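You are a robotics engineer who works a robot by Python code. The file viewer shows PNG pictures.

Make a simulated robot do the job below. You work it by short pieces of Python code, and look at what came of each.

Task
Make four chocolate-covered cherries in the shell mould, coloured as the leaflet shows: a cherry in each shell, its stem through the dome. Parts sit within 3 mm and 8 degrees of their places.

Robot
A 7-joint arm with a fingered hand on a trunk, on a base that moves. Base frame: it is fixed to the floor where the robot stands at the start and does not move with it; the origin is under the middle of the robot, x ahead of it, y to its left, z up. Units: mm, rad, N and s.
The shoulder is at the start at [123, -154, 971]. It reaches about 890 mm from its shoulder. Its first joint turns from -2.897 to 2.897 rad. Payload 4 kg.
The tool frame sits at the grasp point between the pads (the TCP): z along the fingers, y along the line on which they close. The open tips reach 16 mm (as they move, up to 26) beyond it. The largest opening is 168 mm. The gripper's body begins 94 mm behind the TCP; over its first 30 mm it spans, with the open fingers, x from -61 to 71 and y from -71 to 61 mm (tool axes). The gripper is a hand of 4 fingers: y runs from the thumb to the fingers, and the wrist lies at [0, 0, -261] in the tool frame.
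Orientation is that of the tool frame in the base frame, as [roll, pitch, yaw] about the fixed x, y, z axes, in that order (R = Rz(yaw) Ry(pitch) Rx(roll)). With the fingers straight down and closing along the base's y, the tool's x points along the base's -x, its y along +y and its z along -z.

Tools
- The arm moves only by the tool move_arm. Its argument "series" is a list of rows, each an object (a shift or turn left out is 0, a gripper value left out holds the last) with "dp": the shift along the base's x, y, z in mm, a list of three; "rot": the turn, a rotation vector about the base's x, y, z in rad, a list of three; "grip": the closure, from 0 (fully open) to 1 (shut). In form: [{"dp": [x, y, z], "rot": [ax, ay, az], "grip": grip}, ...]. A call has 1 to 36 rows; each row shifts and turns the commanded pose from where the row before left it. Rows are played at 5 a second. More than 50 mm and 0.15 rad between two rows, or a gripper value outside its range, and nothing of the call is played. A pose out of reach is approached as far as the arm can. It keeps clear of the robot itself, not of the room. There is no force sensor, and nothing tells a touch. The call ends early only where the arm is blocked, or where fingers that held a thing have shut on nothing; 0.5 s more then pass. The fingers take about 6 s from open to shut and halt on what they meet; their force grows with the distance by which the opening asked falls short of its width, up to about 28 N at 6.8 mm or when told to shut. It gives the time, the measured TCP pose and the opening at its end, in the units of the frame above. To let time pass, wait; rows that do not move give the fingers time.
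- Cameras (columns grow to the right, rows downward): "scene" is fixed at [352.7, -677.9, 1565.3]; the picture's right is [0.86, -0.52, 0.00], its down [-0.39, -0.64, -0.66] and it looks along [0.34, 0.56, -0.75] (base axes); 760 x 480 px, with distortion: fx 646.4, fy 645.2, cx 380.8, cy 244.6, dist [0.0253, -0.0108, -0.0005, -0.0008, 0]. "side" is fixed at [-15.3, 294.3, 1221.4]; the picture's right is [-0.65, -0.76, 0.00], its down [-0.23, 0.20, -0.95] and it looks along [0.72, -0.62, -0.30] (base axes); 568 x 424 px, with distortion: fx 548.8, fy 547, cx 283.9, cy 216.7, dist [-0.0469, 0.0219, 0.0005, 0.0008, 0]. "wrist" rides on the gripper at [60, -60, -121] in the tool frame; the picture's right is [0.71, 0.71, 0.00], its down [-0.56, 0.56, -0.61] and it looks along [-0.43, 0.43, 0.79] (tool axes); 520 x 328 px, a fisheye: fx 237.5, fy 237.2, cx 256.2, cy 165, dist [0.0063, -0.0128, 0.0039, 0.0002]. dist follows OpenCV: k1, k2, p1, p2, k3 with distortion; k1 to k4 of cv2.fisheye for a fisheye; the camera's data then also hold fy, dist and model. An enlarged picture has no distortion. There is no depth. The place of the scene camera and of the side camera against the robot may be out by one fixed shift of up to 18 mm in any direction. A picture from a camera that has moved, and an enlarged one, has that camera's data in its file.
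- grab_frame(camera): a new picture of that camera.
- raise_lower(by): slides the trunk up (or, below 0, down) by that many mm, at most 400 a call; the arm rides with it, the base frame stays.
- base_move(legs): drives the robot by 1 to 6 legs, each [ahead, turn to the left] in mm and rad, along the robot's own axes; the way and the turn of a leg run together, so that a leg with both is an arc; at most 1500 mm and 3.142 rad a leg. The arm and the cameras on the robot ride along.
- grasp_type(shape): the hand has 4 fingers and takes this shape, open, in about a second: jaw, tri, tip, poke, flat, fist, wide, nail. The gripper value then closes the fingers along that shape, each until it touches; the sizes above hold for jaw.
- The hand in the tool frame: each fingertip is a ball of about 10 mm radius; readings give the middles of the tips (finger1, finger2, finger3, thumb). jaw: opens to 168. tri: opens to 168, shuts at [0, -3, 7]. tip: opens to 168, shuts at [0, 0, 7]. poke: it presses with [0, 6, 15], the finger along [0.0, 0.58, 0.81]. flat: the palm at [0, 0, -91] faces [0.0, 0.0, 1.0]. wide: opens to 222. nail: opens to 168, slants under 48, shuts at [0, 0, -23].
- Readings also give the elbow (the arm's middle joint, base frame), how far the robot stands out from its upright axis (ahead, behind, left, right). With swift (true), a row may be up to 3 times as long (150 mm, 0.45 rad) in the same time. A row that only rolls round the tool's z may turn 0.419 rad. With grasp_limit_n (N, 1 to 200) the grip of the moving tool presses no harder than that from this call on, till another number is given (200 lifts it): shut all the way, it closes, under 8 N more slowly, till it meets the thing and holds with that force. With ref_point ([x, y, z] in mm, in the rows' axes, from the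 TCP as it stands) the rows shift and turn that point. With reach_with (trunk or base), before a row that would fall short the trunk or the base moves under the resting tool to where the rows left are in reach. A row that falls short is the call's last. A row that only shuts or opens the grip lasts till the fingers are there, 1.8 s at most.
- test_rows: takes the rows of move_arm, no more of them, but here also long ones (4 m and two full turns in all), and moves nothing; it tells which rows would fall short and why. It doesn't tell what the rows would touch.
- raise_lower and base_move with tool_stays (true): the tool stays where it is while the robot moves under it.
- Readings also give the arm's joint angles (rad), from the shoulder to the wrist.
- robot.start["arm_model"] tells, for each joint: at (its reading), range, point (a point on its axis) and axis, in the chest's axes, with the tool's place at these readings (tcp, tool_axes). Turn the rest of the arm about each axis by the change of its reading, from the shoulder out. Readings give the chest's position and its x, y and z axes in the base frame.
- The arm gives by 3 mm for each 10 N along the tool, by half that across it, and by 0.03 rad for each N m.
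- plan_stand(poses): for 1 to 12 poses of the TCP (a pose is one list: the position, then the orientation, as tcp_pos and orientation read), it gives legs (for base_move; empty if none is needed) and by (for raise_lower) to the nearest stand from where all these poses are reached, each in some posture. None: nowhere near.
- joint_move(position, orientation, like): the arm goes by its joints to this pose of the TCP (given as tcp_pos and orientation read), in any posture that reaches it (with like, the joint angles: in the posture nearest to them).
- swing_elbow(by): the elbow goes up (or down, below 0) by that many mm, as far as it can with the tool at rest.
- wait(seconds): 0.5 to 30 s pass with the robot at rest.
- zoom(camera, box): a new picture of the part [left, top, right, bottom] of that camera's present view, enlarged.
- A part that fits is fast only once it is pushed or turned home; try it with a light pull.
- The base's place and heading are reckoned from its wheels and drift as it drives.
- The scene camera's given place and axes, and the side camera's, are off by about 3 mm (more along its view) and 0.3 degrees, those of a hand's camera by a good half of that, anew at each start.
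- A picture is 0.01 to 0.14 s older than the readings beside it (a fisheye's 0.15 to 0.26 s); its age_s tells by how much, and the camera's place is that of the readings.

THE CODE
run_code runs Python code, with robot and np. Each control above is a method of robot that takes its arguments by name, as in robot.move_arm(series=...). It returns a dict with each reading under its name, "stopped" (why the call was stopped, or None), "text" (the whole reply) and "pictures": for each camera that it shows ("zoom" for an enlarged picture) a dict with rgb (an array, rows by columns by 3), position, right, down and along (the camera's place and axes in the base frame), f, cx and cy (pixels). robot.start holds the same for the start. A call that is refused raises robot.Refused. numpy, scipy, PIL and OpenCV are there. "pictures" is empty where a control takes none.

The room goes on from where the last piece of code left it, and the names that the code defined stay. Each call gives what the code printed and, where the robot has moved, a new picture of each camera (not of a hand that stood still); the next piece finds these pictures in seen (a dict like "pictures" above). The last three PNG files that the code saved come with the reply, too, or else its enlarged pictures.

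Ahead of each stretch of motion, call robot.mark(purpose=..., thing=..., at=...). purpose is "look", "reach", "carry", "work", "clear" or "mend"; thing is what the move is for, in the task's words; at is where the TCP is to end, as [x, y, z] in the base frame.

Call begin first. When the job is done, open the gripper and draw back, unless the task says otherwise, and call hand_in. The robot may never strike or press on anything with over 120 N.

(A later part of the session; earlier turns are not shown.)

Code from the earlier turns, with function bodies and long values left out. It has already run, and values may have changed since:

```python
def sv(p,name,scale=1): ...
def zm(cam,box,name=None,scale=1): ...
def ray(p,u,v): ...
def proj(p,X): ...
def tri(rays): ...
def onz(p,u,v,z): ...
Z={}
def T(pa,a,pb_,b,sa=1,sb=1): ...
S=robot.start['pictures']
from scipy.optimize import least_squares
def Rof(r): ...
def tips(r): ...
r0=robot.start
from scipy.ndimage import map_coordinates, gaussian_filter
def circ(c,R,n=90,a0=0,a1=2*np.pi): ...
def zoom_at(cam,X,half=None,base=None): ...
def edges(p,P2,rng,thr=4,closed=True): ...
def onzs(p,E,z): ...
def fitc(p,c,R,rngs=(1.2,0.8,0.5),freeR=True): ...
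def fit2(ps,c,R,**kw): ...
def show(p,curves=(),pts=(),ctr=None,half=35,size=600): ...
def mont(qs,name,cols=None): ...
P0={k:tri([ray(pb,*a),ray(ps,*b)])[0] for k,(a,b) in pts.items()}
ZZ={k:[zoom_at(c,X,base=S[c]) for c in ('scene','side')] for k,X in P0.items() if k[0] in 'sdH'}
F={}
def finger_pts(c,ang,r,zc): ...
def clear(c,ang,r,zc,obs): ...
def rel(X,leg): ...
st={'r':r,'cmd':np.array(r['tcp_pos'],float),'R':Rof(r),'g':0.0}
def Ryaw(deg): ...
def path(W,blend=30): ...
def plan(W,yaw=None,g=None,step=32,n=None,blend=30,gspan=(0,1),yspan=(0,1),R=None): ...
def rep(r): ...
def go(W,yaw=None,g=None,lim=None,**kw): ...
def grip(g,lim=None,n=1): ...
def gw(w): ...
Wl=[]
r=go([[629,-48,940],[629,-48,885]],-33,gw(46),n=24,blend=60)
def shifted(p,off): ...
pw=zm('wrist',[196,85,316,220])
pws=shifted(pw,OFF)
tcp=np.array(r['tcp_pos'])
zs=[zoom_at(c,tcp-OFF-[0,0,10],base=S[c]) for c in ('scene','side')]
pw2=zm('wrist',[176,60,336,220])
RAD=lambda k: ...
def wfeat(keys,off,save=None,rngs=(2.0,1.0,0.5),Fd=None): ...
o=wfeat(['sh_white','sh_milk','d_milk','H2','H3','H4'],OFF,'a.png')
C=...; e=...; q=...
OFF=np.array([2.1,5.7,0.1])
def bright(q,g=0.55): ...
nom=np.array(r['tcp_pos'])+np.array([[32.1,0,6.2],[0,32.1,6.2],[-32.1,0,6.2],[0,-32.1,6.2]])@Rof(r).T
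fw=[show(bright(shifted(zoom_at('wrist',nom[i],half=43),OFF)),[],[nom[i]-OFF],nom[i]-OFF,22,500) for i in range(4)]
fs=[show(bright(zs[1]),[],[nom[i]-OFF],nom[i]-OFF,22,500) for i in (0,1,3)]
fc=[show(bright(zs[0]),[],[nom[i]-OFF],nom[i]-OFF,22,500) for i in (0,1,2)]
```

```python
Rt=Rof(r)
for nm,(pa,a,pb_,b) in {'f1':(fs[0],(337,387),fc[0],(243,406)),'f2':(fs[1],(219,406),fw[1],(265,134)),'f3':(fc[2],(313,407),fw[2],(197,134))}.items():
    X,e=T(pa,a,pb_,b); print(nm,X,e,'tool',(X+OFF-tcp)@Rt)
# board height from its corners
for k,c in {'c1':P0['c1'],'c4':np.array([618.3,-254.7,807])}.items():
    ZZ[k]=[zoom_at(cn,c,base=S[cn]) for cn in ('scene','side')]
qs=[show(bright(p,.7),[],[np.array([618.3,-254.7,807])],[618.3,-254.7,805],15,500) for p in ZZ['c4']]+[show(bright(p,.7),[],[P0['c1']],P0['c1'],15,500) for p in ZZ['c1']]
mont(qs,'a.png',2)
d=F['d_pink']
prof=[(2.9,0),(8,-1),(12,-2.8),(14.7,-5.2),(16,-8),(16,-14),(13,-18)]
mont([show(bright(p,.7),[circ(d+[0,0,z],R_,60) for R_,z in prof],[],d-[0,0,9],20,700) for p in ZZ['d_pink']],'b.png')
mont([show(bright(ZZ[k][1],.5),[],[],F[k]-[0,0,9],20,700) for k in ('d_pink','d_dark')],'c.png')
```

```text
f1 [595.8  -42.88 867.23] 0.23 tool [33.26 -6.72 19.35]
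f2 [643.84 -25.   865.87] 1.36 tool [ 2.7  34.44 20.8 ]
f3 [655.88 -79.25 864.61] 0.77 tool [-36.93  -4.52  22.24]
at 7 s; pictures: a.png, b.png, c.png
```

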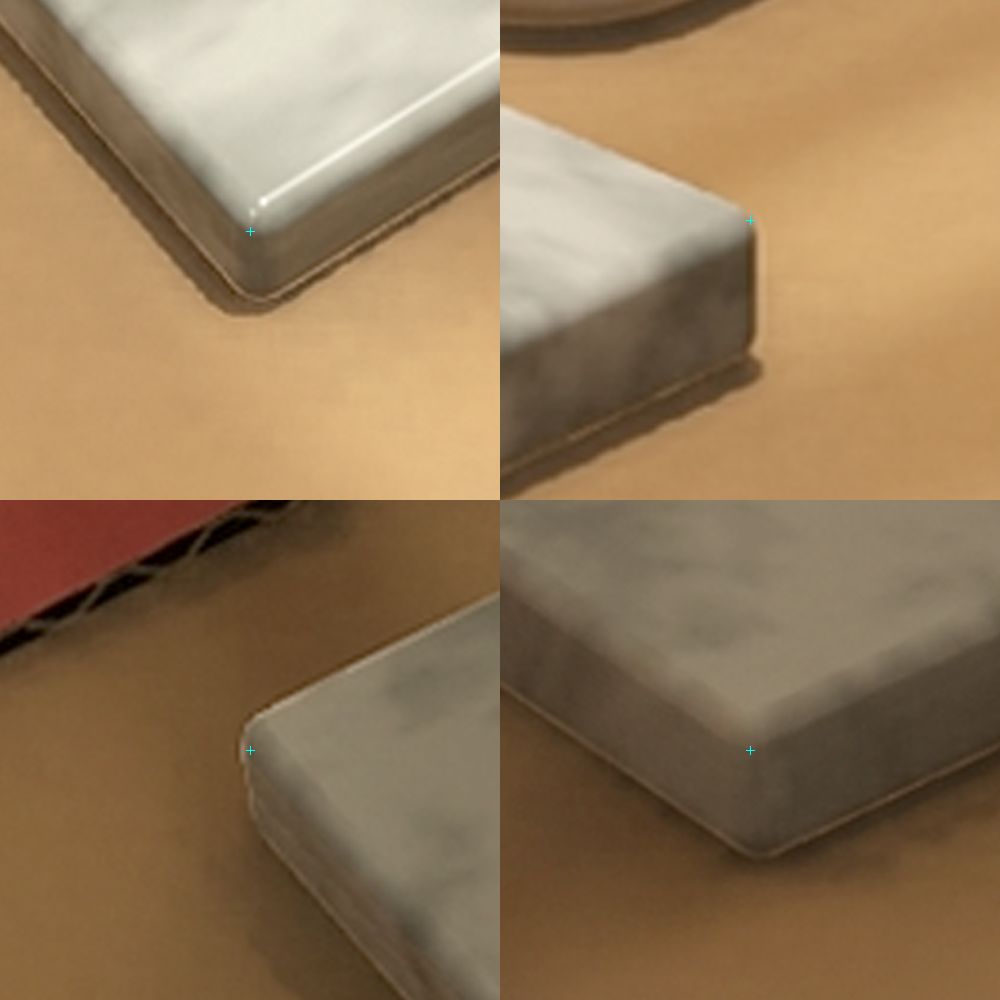

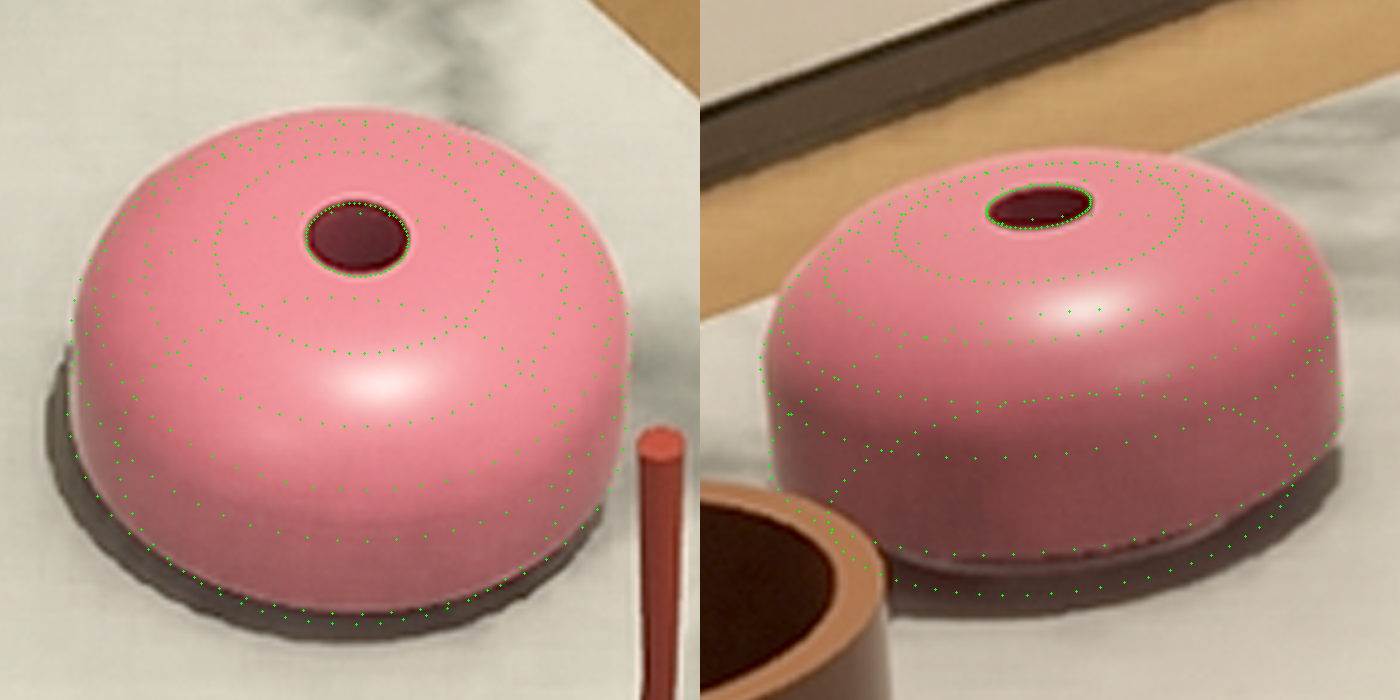

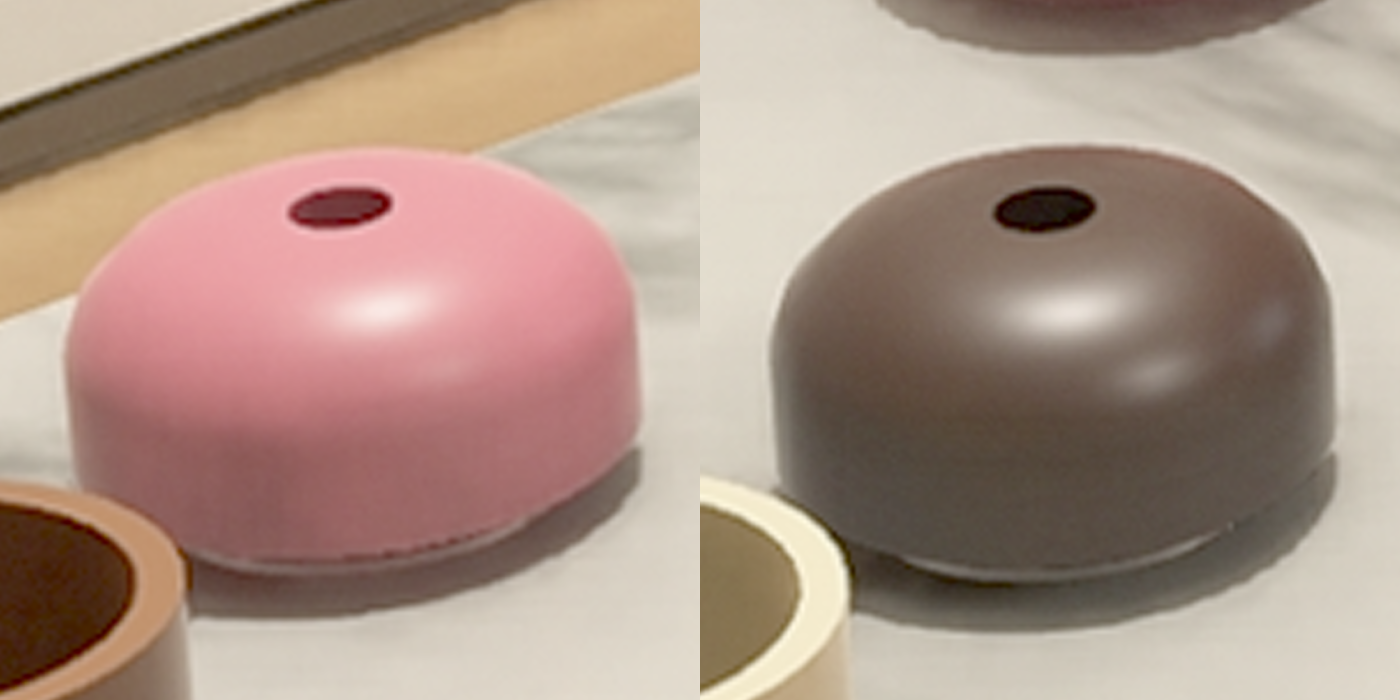

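```python
def search(p,c,circles,rng=4,stepmm=0.3):
    im=gaussian_filter(np.sqrt(p['rgb'].astype(float))*16,(1.2,1.2,0)); gy,gx=np.gradient(im,axis=(0,1))
    P=np.vstack([circ(np.array(c)+[0,0,z],R,60) for R,z in circles]); N=[]
    for R,z in circles:
        q=proj(p,circ(np.array(c)+[0,0,z],R,60)); t=np.roll(q,-1,0)-np.roll(q,1,0); t/=np.linalg.norm(t,axis=1)[:,None]; N.append(np.stack([t[:,1],-t[:,0]],1))
    N=np.vstack(N); best=(-1,None); H,W=im.shape[:2]
    for dx in np.arange(-rng,rng+.01,stepmm):
        for dy in np.arange(-rng,rng+.01,stepmm):
            q=np.round(proj(p,P+[dx,dy,0])).astype(int); m=(q[:,0]>0)&(q[:,0]<W)&(q[:,1]>0)&(q[:,1]<H); q=q[m]
            g=np.linalg.norm(gx[q[:,1],q[:,0]]*N[m,:1]+gy[q[:,1],q[:,0]]*N[m,1:],axis=1); s=np.sqrt(g).sum()
            if s>best[0]: best=(s,np.array(c)+[dx,dy,0])
    return best[1]
def CIRC(k): return [(13.47,0),(15.9,0)] if k[:2]=='sh' else [(2.88,0)] if k[0]=='d' else [(17.0,0)]
def find(p,k,c,rng=4):
    c=search(p,c,CIRC(k),rng); return fitc(p,c,RAD(k),rngs=(0.7,0.5))
GOFF=Rt.T@np.array([0.87,-1.61,0])   # finger centre against the wrist camera's TCP, tool axes
LOG=[]
def locate(keys,save=None,fixz=False,rng=4):
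    global OFF
    fr=robot.grab_frame(camera='wrist'); base=shifted(fr['pictures']['wrist'],OFF); rs=[];qs=[];ds=[]
    for k in keys:
        p=zoom_at('wrist',F[k],half=43,base=base); q=shifted(p,OFF)
        try: c,R,ok=find(q,k,F[k],rng)
        except Exception as ex: print(k,'failed'); continue
        d=c-q['position']; print('  ',k,c-F[k],round(R,2),round(ok,2))
        if ok>0.4: rs.append((F[k],d/np.linalg.norm(d))); ds.append(c-F[k])
        qs.append(show(bright(q,.7),[circ(c,R,36)],[],F[k],25,400))
    if save: mont(qs,save,min(3,len(qs)))
    if len(rs)>=2 and not fixz: C,e=tri(rs); OFF=p['position']-C
    else: OFF=OFF+np.mean(ds,0); e=[]
    r=st['r']; G=np.array(r['tcp_pos'])-OFF+Rof(r)@GOFF
    LOG.append((st['cmd'].copy(),np.array(r['tcp_pos']),G,OFF.copy())); print('OFF',OFF,'res',np.array(e),'G',G,'cmd-G',st['cmd']-G); st['G']=G
    return G
def Gnow(): r=st['r']; return np.array(r['tcp_pos'])-OFF+Rof(r)@GOFF
def views(X,name='a.png',half=40,size=500,curves=(),pts=(),wh=60):
    ps=[zoom_at(c,X,base=S[c]) for c in ('scene','side')]+[shifted(zoom_at('wrist',np.array(X)+OFF,half=wh),OFF)]
    qs=[show(bright(p,.7),curves,pts,X,half,size) for p in ps]
    if name: mont(qs,name)
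    return ps,qs
G=locate(['sh_white','sh_milk','d_milk','H3','H4'])
ZS=837.3
tgt=st['cmd']+np.r_[F['sh_white'][:2],ZS]-G
robot.mark(purpose='reach',thing='white shell',at=list(map(float,tgt)))
r=go([tgt],n=6)
print(Gnow())
ps_,qs=views(F['sh_white'],pts=[Gnow()-[0,0,5.8]],curves=[circ(F['sh_white'],16,30)])
```

```text
sh_white [0.03 0.07 0.  ] 13.5 0.99
   sh_milk [ 0.36 -0.24  0.  ] 13.42 1.0
   d_milk [ 0.15 -0.11  0.  ] 2.84 1.0
   H3 [-0.1   0.21  0.  ] 17.05 1.0
   H4 [-0.19  0.06  0.  ] 16.97 0.96
OFF [2.09 5.66 0.13] res [0.11 0.32 0.13 0.23 0.2 ] G [628.18 -56.87 886.67] cmd-G [ 0.82  8.87 -1.67]
t 8.3 tcp [628.1, -46.2, 836.6] cmd [628.92 -45.49 835.63] ori [-3.141, 0.004, 2.566] w 46.2 stopped None
  tips [[32.1, 0.1, 5.7], [-0.4, 31.4, 5.8], [-32.3, 0.5, 6.2], [0.7, -32.6, 6.8]] q [0.337, -0.726, 0.29, 2.143, 0.005, 0.709, -0.808] chest [110.1, -10.7, 1051.3]
[626.88 -53.47 836.47]
at 8 s; pictures: scene, wrist, side, a.png
```

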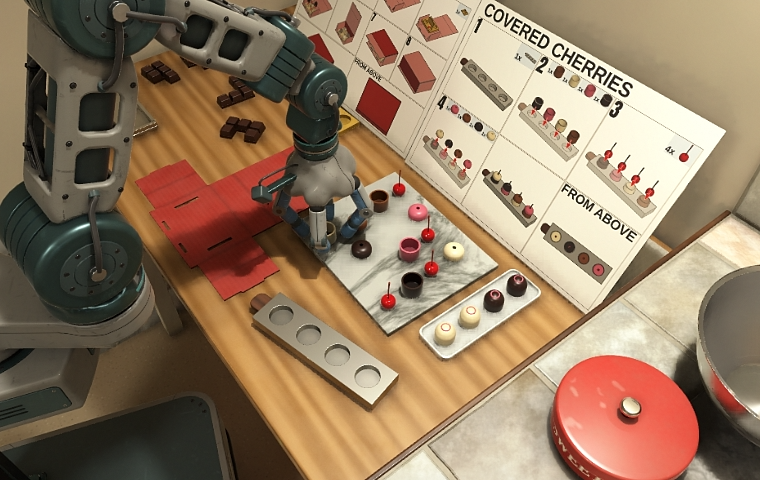

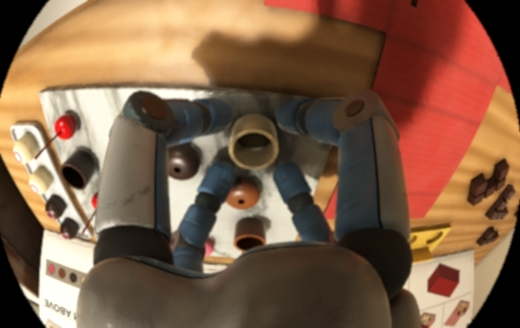

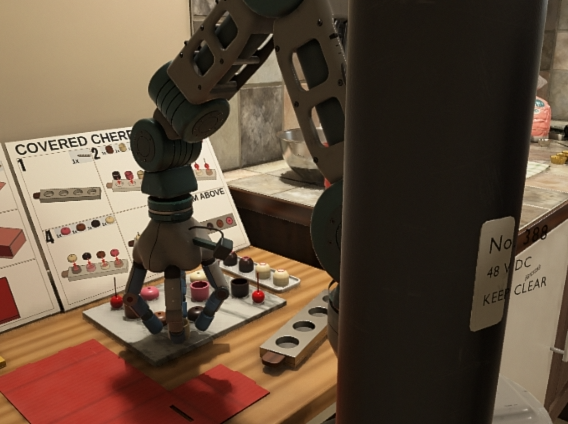

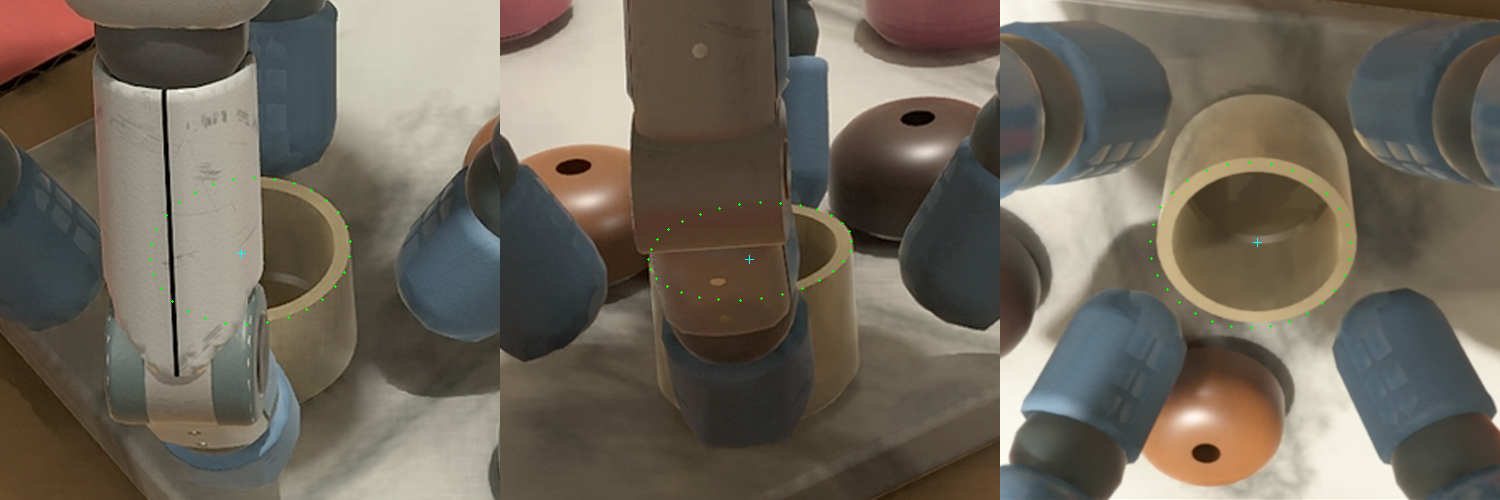

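```python
G=locate(['sh_white','sh_milk','d_milk','d_dark','sh_dark'])
r=grip(gw(20),lim=6)
ps_,qs=views(F['sh_white'],pts=[G-[0,0,5.8]],curves=[circ(F['sh_white'],16,30)])
```

```text
sh_white [-1.14  0.78  0.  ] 13.46 0.97
   sh_milk [-1.38  0.68  0.  ] 13.33 0.8
   d_milk [-1.39  0.7   0.  ] 2.83 1.0
   d_dark [-1.22  0.75  0.  ] 2.82 1.0
   sh_dark [-1.26  1.21  0.  ] 13.16 1.0
OFF [ 1.2   6.42 -0.23] res [0.06 0.04 0.07 0.11 0.07] G [627.77 -54.23 836.83] cmd-G [ 1.15  8.74 -1.19]
t 9.2 tcp [628.0, -46.2, 836.7] cmd [628.92 -45.49 835.63] ori [-3.141, 0.004, 2.566] w 30.1 stopped None
  tips [[22.6, -0.1, 5.9], [-0.1, 23.3, 5.5], [-22.8, -0.6, 5.2], [-0.6, -22.0, 5.7]] q [0.337, -0.726, 0.29, 2.143, 0.005, 0.709, -0.808] chest [110.1, -10.6, 1051.3]
at 9 s; pictures: scene, wrist, side, a.png
```

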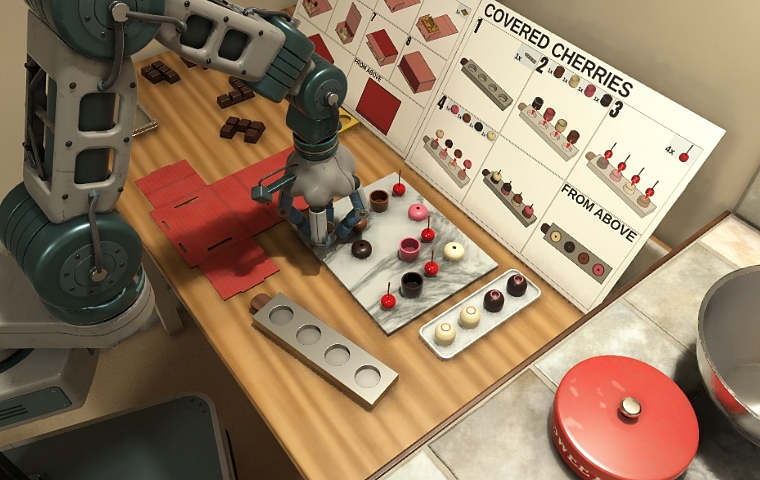

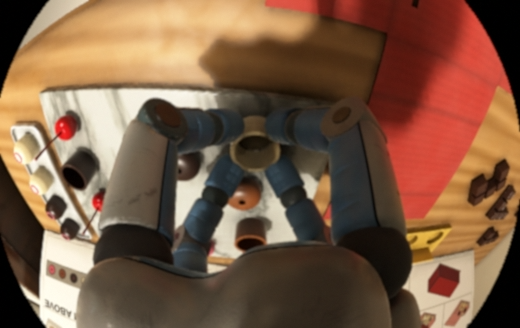

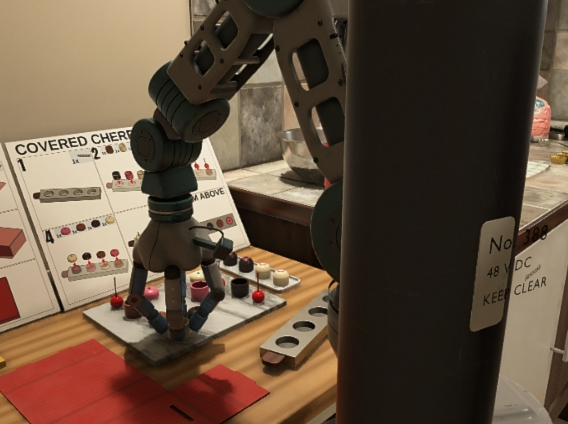

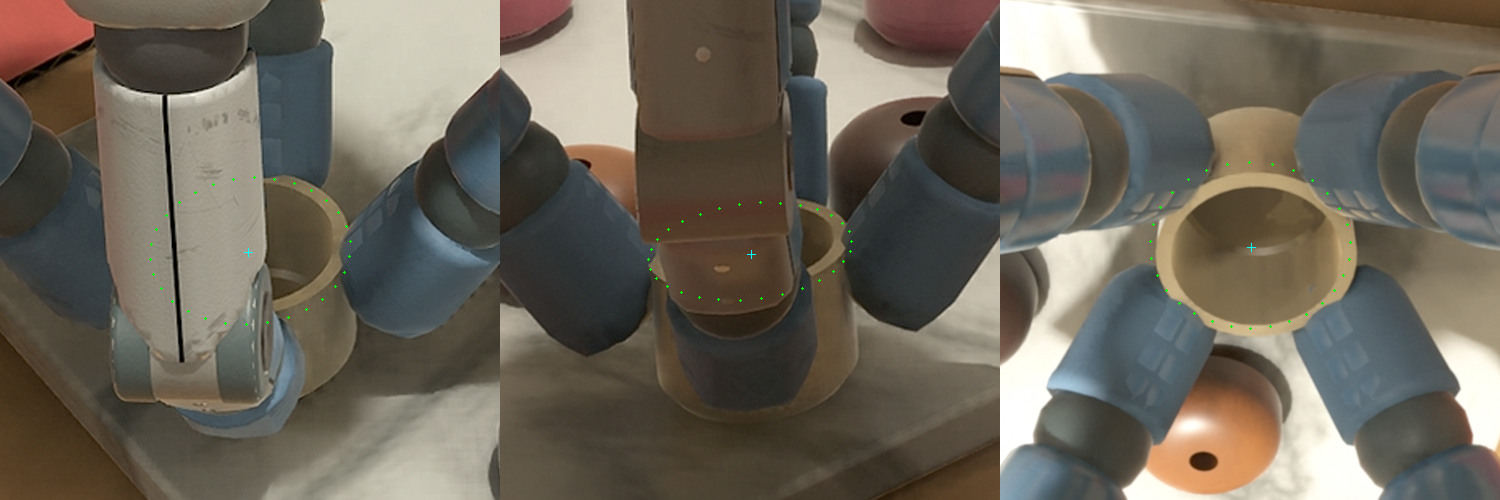

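```python
def circ3(c,n,R,z=0,N=90):
    n=np.array([n[0],n[1],1.]);n/=np.linalg.norm(n); u=np.cross([0,1,0],n);u/=np.linalg.norm(u);v=np.cross(n,u)
    a=np.linspace(0,2*np.pi,N,endpoint=False); return np.array(c)+z*n+R*(np.cos(a)[:,None]*u+np.sin(a)[:,None]*v)
def fitpose(ps,c,circles,n=(0,0),rngs=(1.1,0.7,0.5,0.4),tilt=True):
    x=np.r_[c,n].astype(float)
    for rg in rngs:
        D=[]
        for p in ps:
            k=p['f']/((x[:3]-p['position'])@p['along'])
            for R,z in circles:
                E=edges(p,proj(p,circ3(x[:3],x[3:],R,z)),max(rg*k,1.8))
                if len(E):
                    d=((E[:,0]-p['cx'])/p['f'])[:,None]*p['right']+((E[:,1]-p['cy'])/p['f'])[:,None]*p['down']+p['along']; D.append((p['position'],d,R,z))
        def f(x):
            nn=np.r_[x[3:],1];nn/=np.linalg.norm(nn);o=[]
            for C,d,R,z in D:
                cc=x[:3]+z*nn; Q=C+d*(((cc-C)@nn)/(d@nn))[:,None]; o.append(np.linalg.norm(Q-cc,axis=1)-R)
            return np.r_[np.concatenate(o),np.tile(x[3:]-n,60)*(0.01 if tilt else 300)]
        s=least_squares(f,x,loss='cauchy',f_scale=0.1,x_scale=[1,1,1,.05,.05]); x=s.x
    return x[:3],x[3:],int(np.sum(np.abs(s.fun[:-120])<0.2))
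c,n,ok=fitpose(ps_,F['sh_white']+[0.8,0.6,0],CIRC('sh'));print(c,np.degrees(n),ok,'rel G',c-G)
K=st['cmd']-G
def W(xy,z): return np.r_[np.array(xy)[:2],z]+K
robot.mark(purpose='carry',thing='white shell',at=list(map(float,W(F['H3'],837))))
r=go([W(F['sh_white'],885),W([570,-150],890),W(F['H3'],880),W(F['H3'],853)],yaw=-27,blend=[25,40,20])
G=locate(['H1','H2','H4','sh_dark','d_dark','sh_pink','d_milk'],'b.png')
ps_,qs=views(G-[0,0,5.3],name=None)
c,n,ok=fitpose(ps_,G+[0.8,0.6,-5.3],CIRC('sh'));print(c,np.degrees(n),ok,'rel G',c-G,'to pocket',c-F['H3'])
mont([show(bright(p,.7),[circ3(c,n,13.47,0,30),circ3(c,n,16,-20,30),circ(F['H3'],17,30)],[],c-[0,0,12],40,500) for p in ps_],'a.png')
```

```text
[629.18 -53.2  832.17] [-0.7  0.6] 177 rel G [ 1.41  1.03 -4.66]
t 12.1 tcp [539.8, -246.3, 854.7] cmd [ 540.84 -245.24  851.81] ori [-3.14, -0.005, 2.672] w 29.9 stopped None
  tips [[22.6, -0.1, 5.9], [-0.1, 23.3, 5.5], [-22.8, -0.6, 5.2], [-0.6, -22.0, 5.7]] q [0.759, -0.649, 0.145, 2.269, 0.0, 0.731, -1.41] chest [110.1, -10.7, 1051.3]
   H1 [1.87 0.99 0.  ] 17.15 0.51
   H2 [ 1.9  -4.38  0.  ] 17.34 0.23
   H4 [0.13 3.06 0.  ] 17.45 0.2
   sh_dark [3.38 1.41 0.  ] 14.31 0.19
   d_dark [126.69 -22.22   0.  ] 133.54 0.06
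sh_pink failed
d_milk failed
OFF [ 3.07  7.42 -0.23] res [] G [ 537.77 -255.22  854.91] cmd-G [ 3.07  9.98 -3.11]
[ 537.92 -254.49  849.89] [0.62 0.4 ] 205 rel G [ 0.15  0.74 -5.02] to pocket [-1.77 -0.51 32.95]
at 12 s; pictures: scene, wrist, side, b.png, a.png
```

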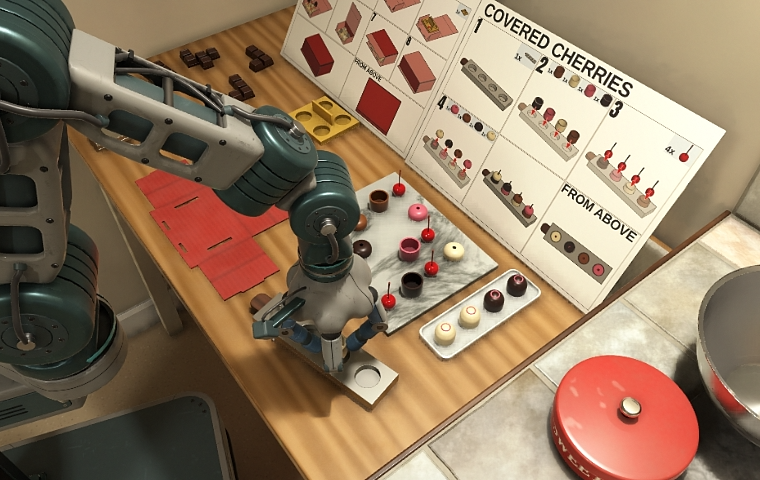

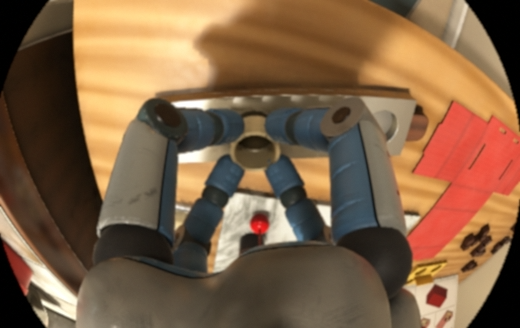

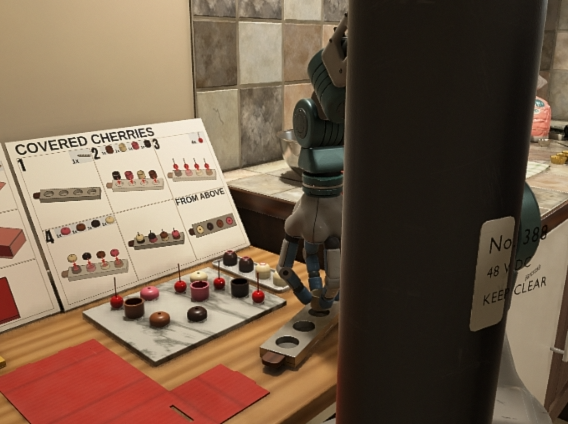

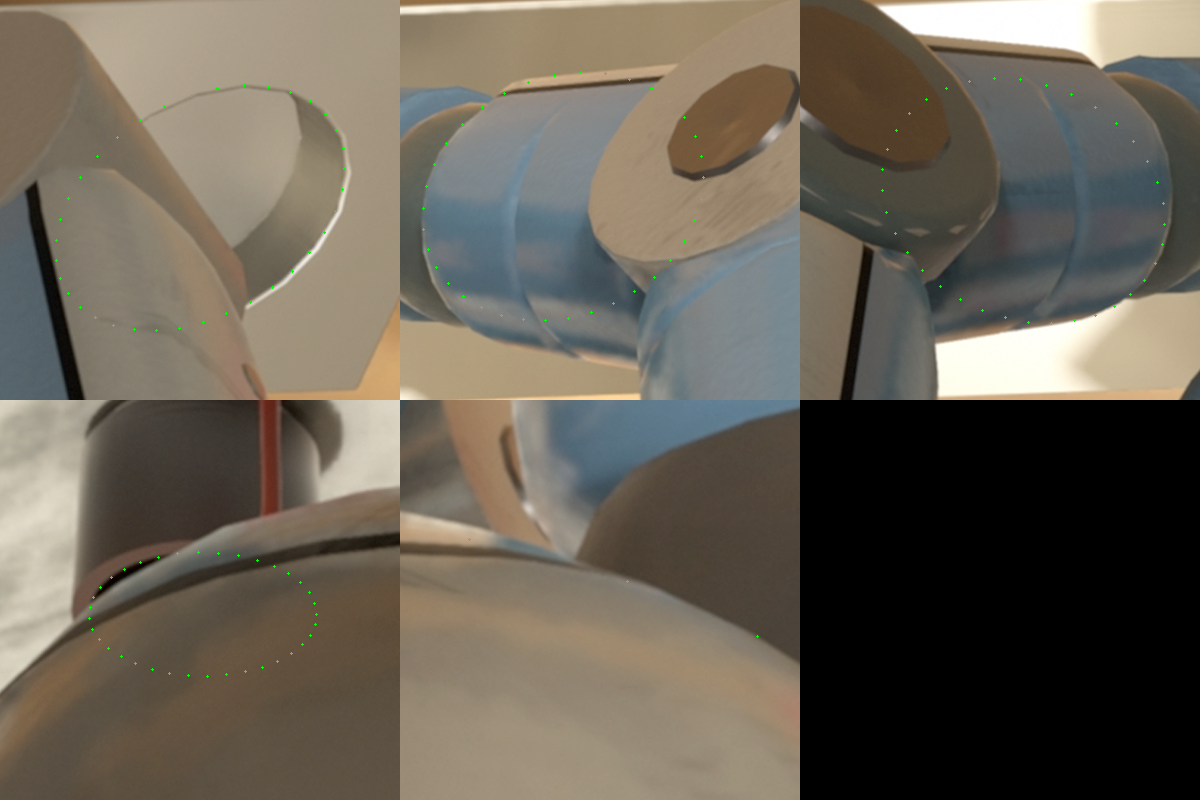

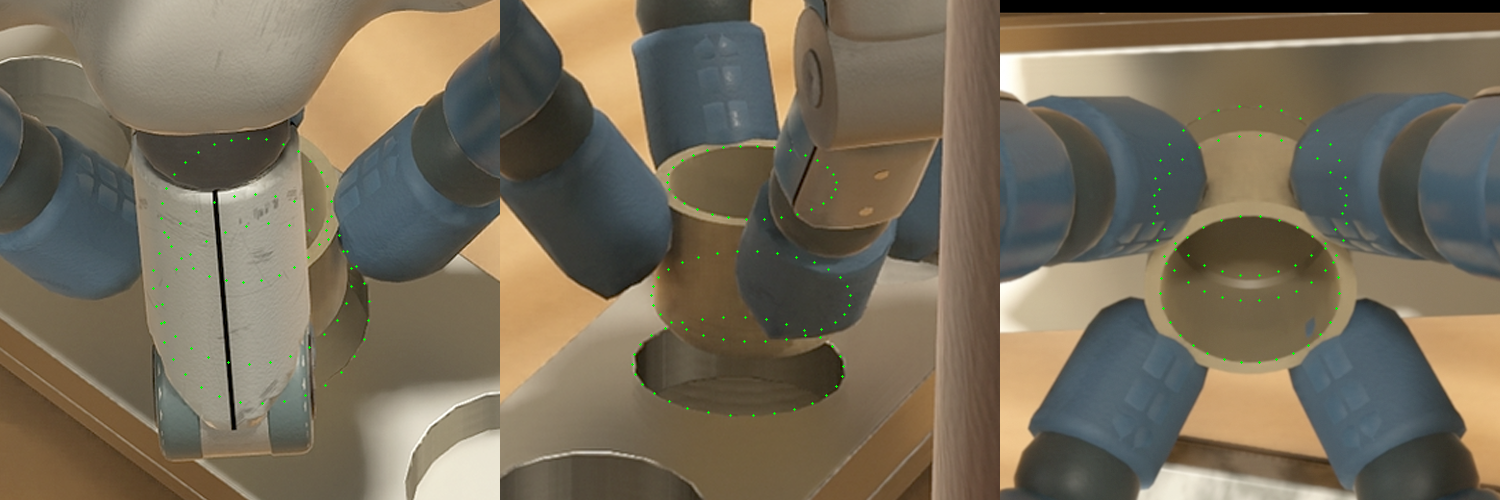

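```python
d=np.r_[F['H3'][:2],831.0]-c
t1=st['cmd']+d
r=go([t1+[0,0,13],t1],n=6,blend=2)
ps_,qs=views(c+d,name=None)
c2,n,ok=fitpose(ps_,c+d,CIRC('sh'));print(c2,np.degrees(n),ok,'to pocket',c2-F['H3'])
print(fitpose(ps_[:2],c2,CIRC('sh')))
mont([show(bright(p,.7),[circ3(c2,n,13.47,0,30),circ(F['H3'],17,30)],[],c2-[0,0,6],40,500) for p in ps_],'a.png')
```

```text
t 13.8 tcp [542.0, -246.2, 836.6] cmd [ 542.61 -244.73  832.92] ori [3.141, -0.003, 2.672] w 30.3 stopped None
  tips [[22.6, -0.1, 5.9], [-0.1, 23.3, 5.5], [-22.8, -0.6, 5.2], [-0.6, -22.0, 5.7]] q [0.752, -0.644, 0.202, 2.278, 0.0, 0.665, -1.408] chest [109.9, -10.6, 1051.3]
[ 539.98 -253.31  831.48] [2.82 2.32] 104 to pocket [ 0.29  0.67 14.54]
(array([ 540.42, -253.32,  831.8 ]), array([-0.01,  0.05]), 93)
at 14 s; pictures: scene, wrist, side, a.png
```

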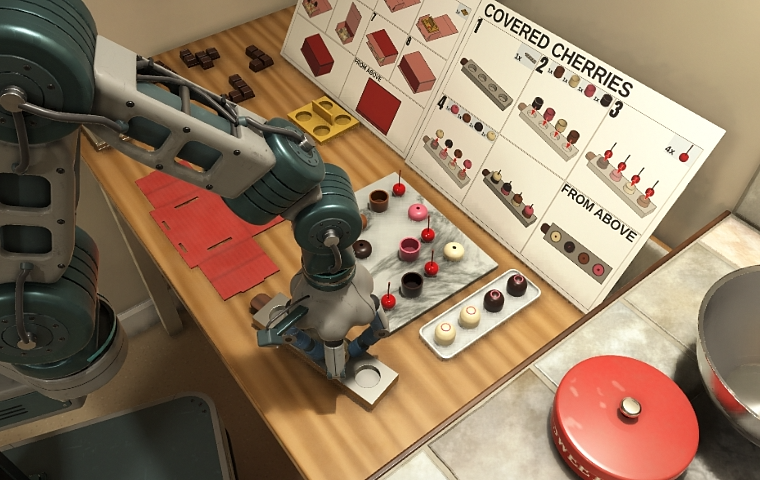

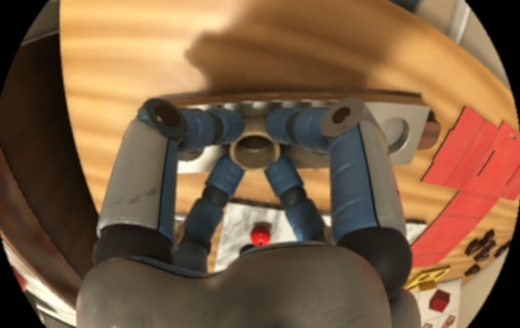

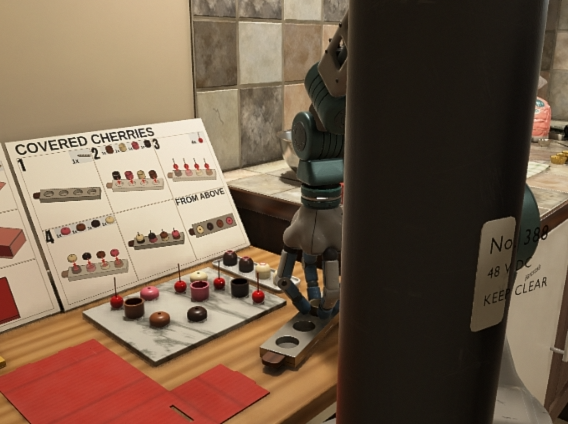

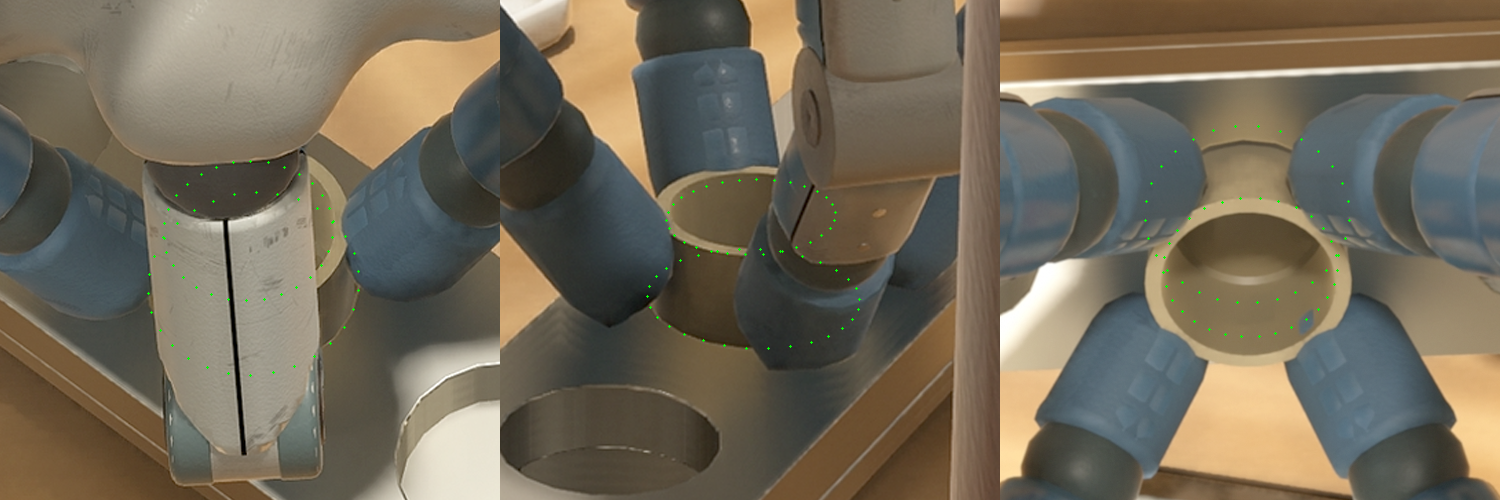

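```python
print(ps_[2]['position']+OFF-np.array(r['tcp_pos']), Rof(r)@np.array([60,-60,-121]))
robot.mark(purpose='clear',thing='white shell',at=list(map(float,st['cmd']+[0,0,50])))
r=grip(gw(44))
ps_,qs=views(c2,name=None)
c3,n,ok=fitpose(ps_[:2],np.r_[c2[:2],829.9],CIRC('sh'),tilt=False);print(c3,np.degrees(n),ok,'to pocket',c3-F['H3'])
F['sh_white']=c3
G=locate(['H1','sh_white'],'b.png')
mont([show(bright(p,.7),[circ3(c3,n,13.47,0,30),circ(F['H3'],17,30)],[],c2-[0,0,6],40,500) for p in ps_],'a.png')
```

```text
[-79.8 -25.8 121.1] [-80.37 -26.58 121.14]
t 15.2 tcp [542.2, -246.3, 836.9] cmd [ 542.61 -244.73  832.92] ori [-3.141, -0.001, 2.672] w 48.5 stopped None
  tips [[30.5, 0.0, 5.9], [1.0, 32.8, 5.4], [-33.1, -0.5, 6.0], [0.2, -33.0, 6.3]] q [0.752, -0.646, 0.201, 2.276, 0.002, 0.667, -1.408] chest [109.9, -10.6, 1051.3]
[ 539.91 -254.28  830.12] [-0.  0.] 121 to pocket [ 0.22 -0.3  13.17]
   H1 [1.54 1.22 0.  ] 16.99 0.4
   sh_white [2.57 0.98 0.  ] 13.55 1.0
OFF [ 5.64  8.4  -0.23] res [] G [ 537.6  -256.21  837.12] cmd-G [ 5.01 11.47 -4.2 ]
at 15 s; pictures: scene, wrist, side, b.png, a.png
```

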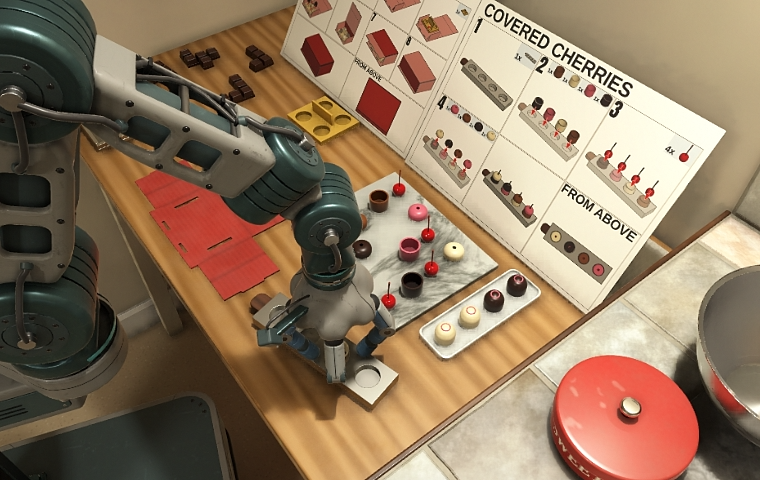

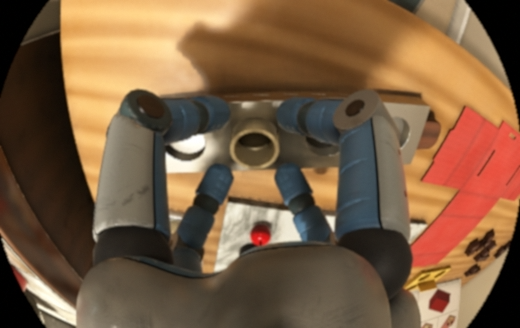

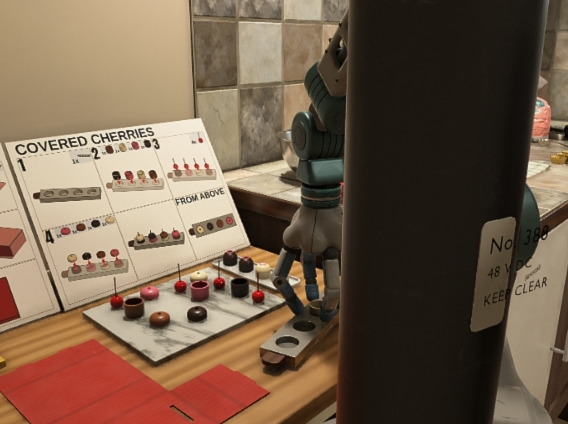

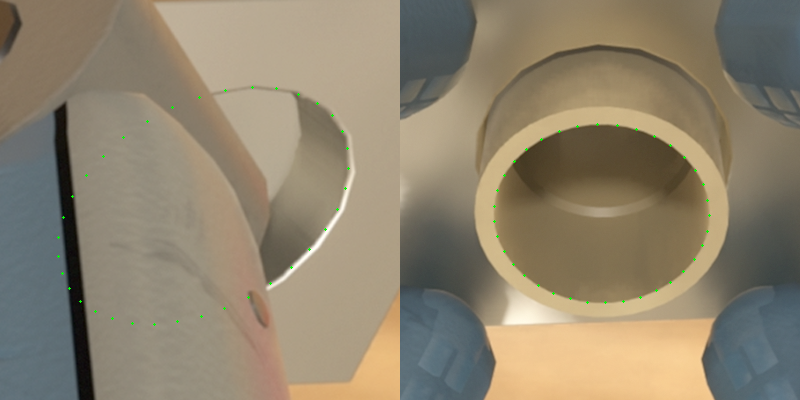

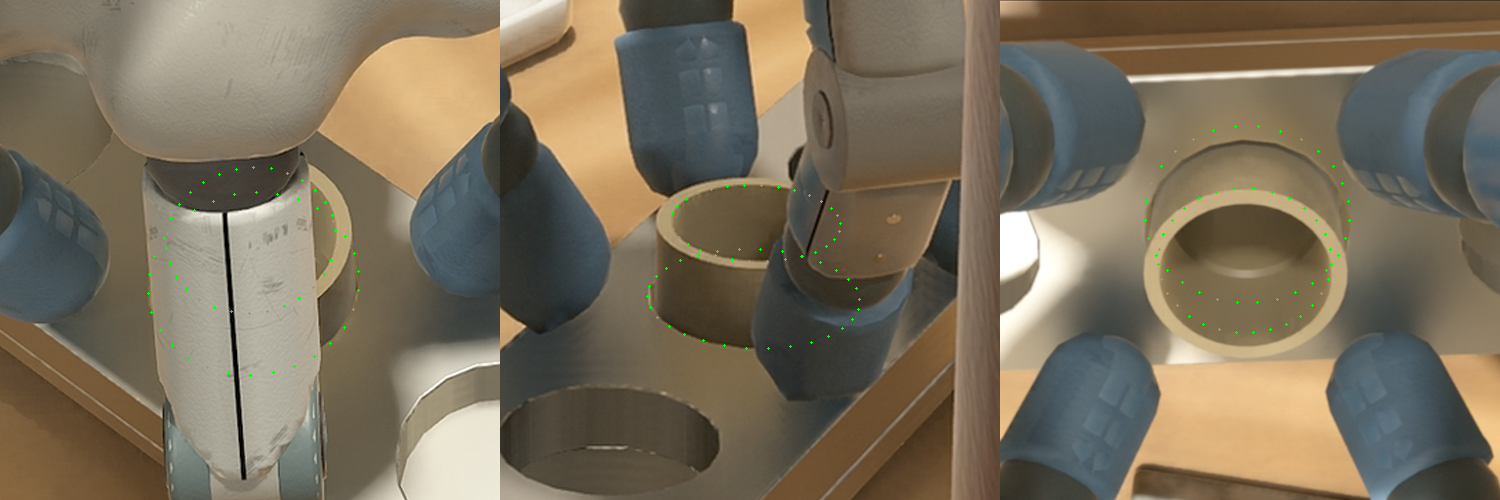

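```python
import os
print(sorted(os.listdir('.'))[-12:])
OFF=np.array([3.07,7.42,-0.23])
LM={'m1':[519.48,-118.63,816.5],'m2':[594.71,-321.35,817],'m3':[542.41,-340.69,817.1],'chD':F['chD'],'H4':F['H4'],'H1':F['H1']}
qs=[]
for k,X in LM.items():
    p=shifted(zoom_at('wrist',np.array(X)+OFF,half=43),OFF)
    qs.append(show(bright(p,.8),[circ(X,17,30)] if k[0]=='H' else [],[X],X,25,400))
mont(qs,'a.png',3)
print(p['position']+OFF,p['right']*100,p['down']*100,p['along']*100)
```

```text
['.link', '.mark', '.new', '.shown', 'a.png', 'b.png', 'c.png', 'now.json', 'pics', 'printed.txt']
[ 462.4 -271.9  957.9] [-31.08  95.05  -0.07] [75.1  24.6  61.27] [ 58.26  18.99 -79.03]
at 15 s; pictures: a.png
```

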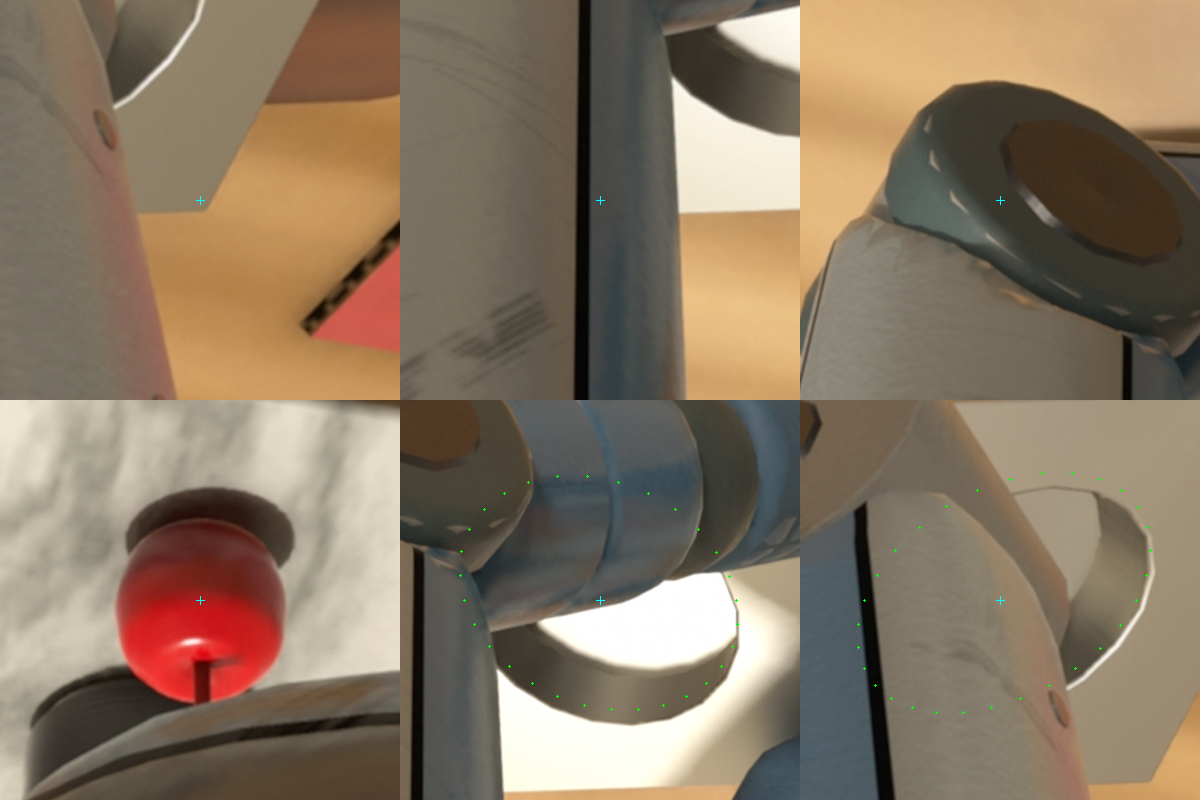

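```python
KB=np.array([1.0,8.8,-1.4]); K=KB.copy(); OFF=np.array([1.7,6.1,0.])
robot.mark(purpose='reach',thing='dark shell',at=list(map(float,W(F['sh_dark'],837))))
r=go([st['cmd']+[0,0,60],W(F['sh_dark'],905),W(F['sh_dark'],885)],yaw=-33,blend=[30,20])
G=locate(['sh_dark','sh_pink','d_white','d_dark','sh_milk','d_milk'],'b.png')
```

```text
t 17.7 tcp [687.5, -203.9, 885.5] cmd [ 688.9  -200.11  883.6 ] ori [-3.14, 0.002, 2.565] w 44.1 stopped None
  tips [[30.5, 0.0, 5.9], [0.0, 31.9, 5.6], [-31.9, 0.1, 5.8], [-0.4, -31.1, 7.1]] q [0.524, -0.552, 0.428, 1.724, 0.005, 0.986, -1.169] chest [110.2, -10.8, 1051.2]
   sh_dark [2.28 0.99 0.  ] 13.56 0.94
   sh_pink [2.34 1.52 0.  ] 13.53 0.8
   d_white [2.84 1.14 0.  ] 2.84 1.0
   d_dark [-21.01 -42.88   0.  ] 51.04 0.09
sh_milk failed
   d_milk [1.78 2.69 0.  ] 2.8 1.0
OFF [2.71 6.83 1.99] res [0.26 0.08 0.1  0.16] G [ 685.65 -212.34  883.51] cmd-G [ 3.25 12.23  0.09]
at 18 s; pictures: scene, wrist, side, b.png
```

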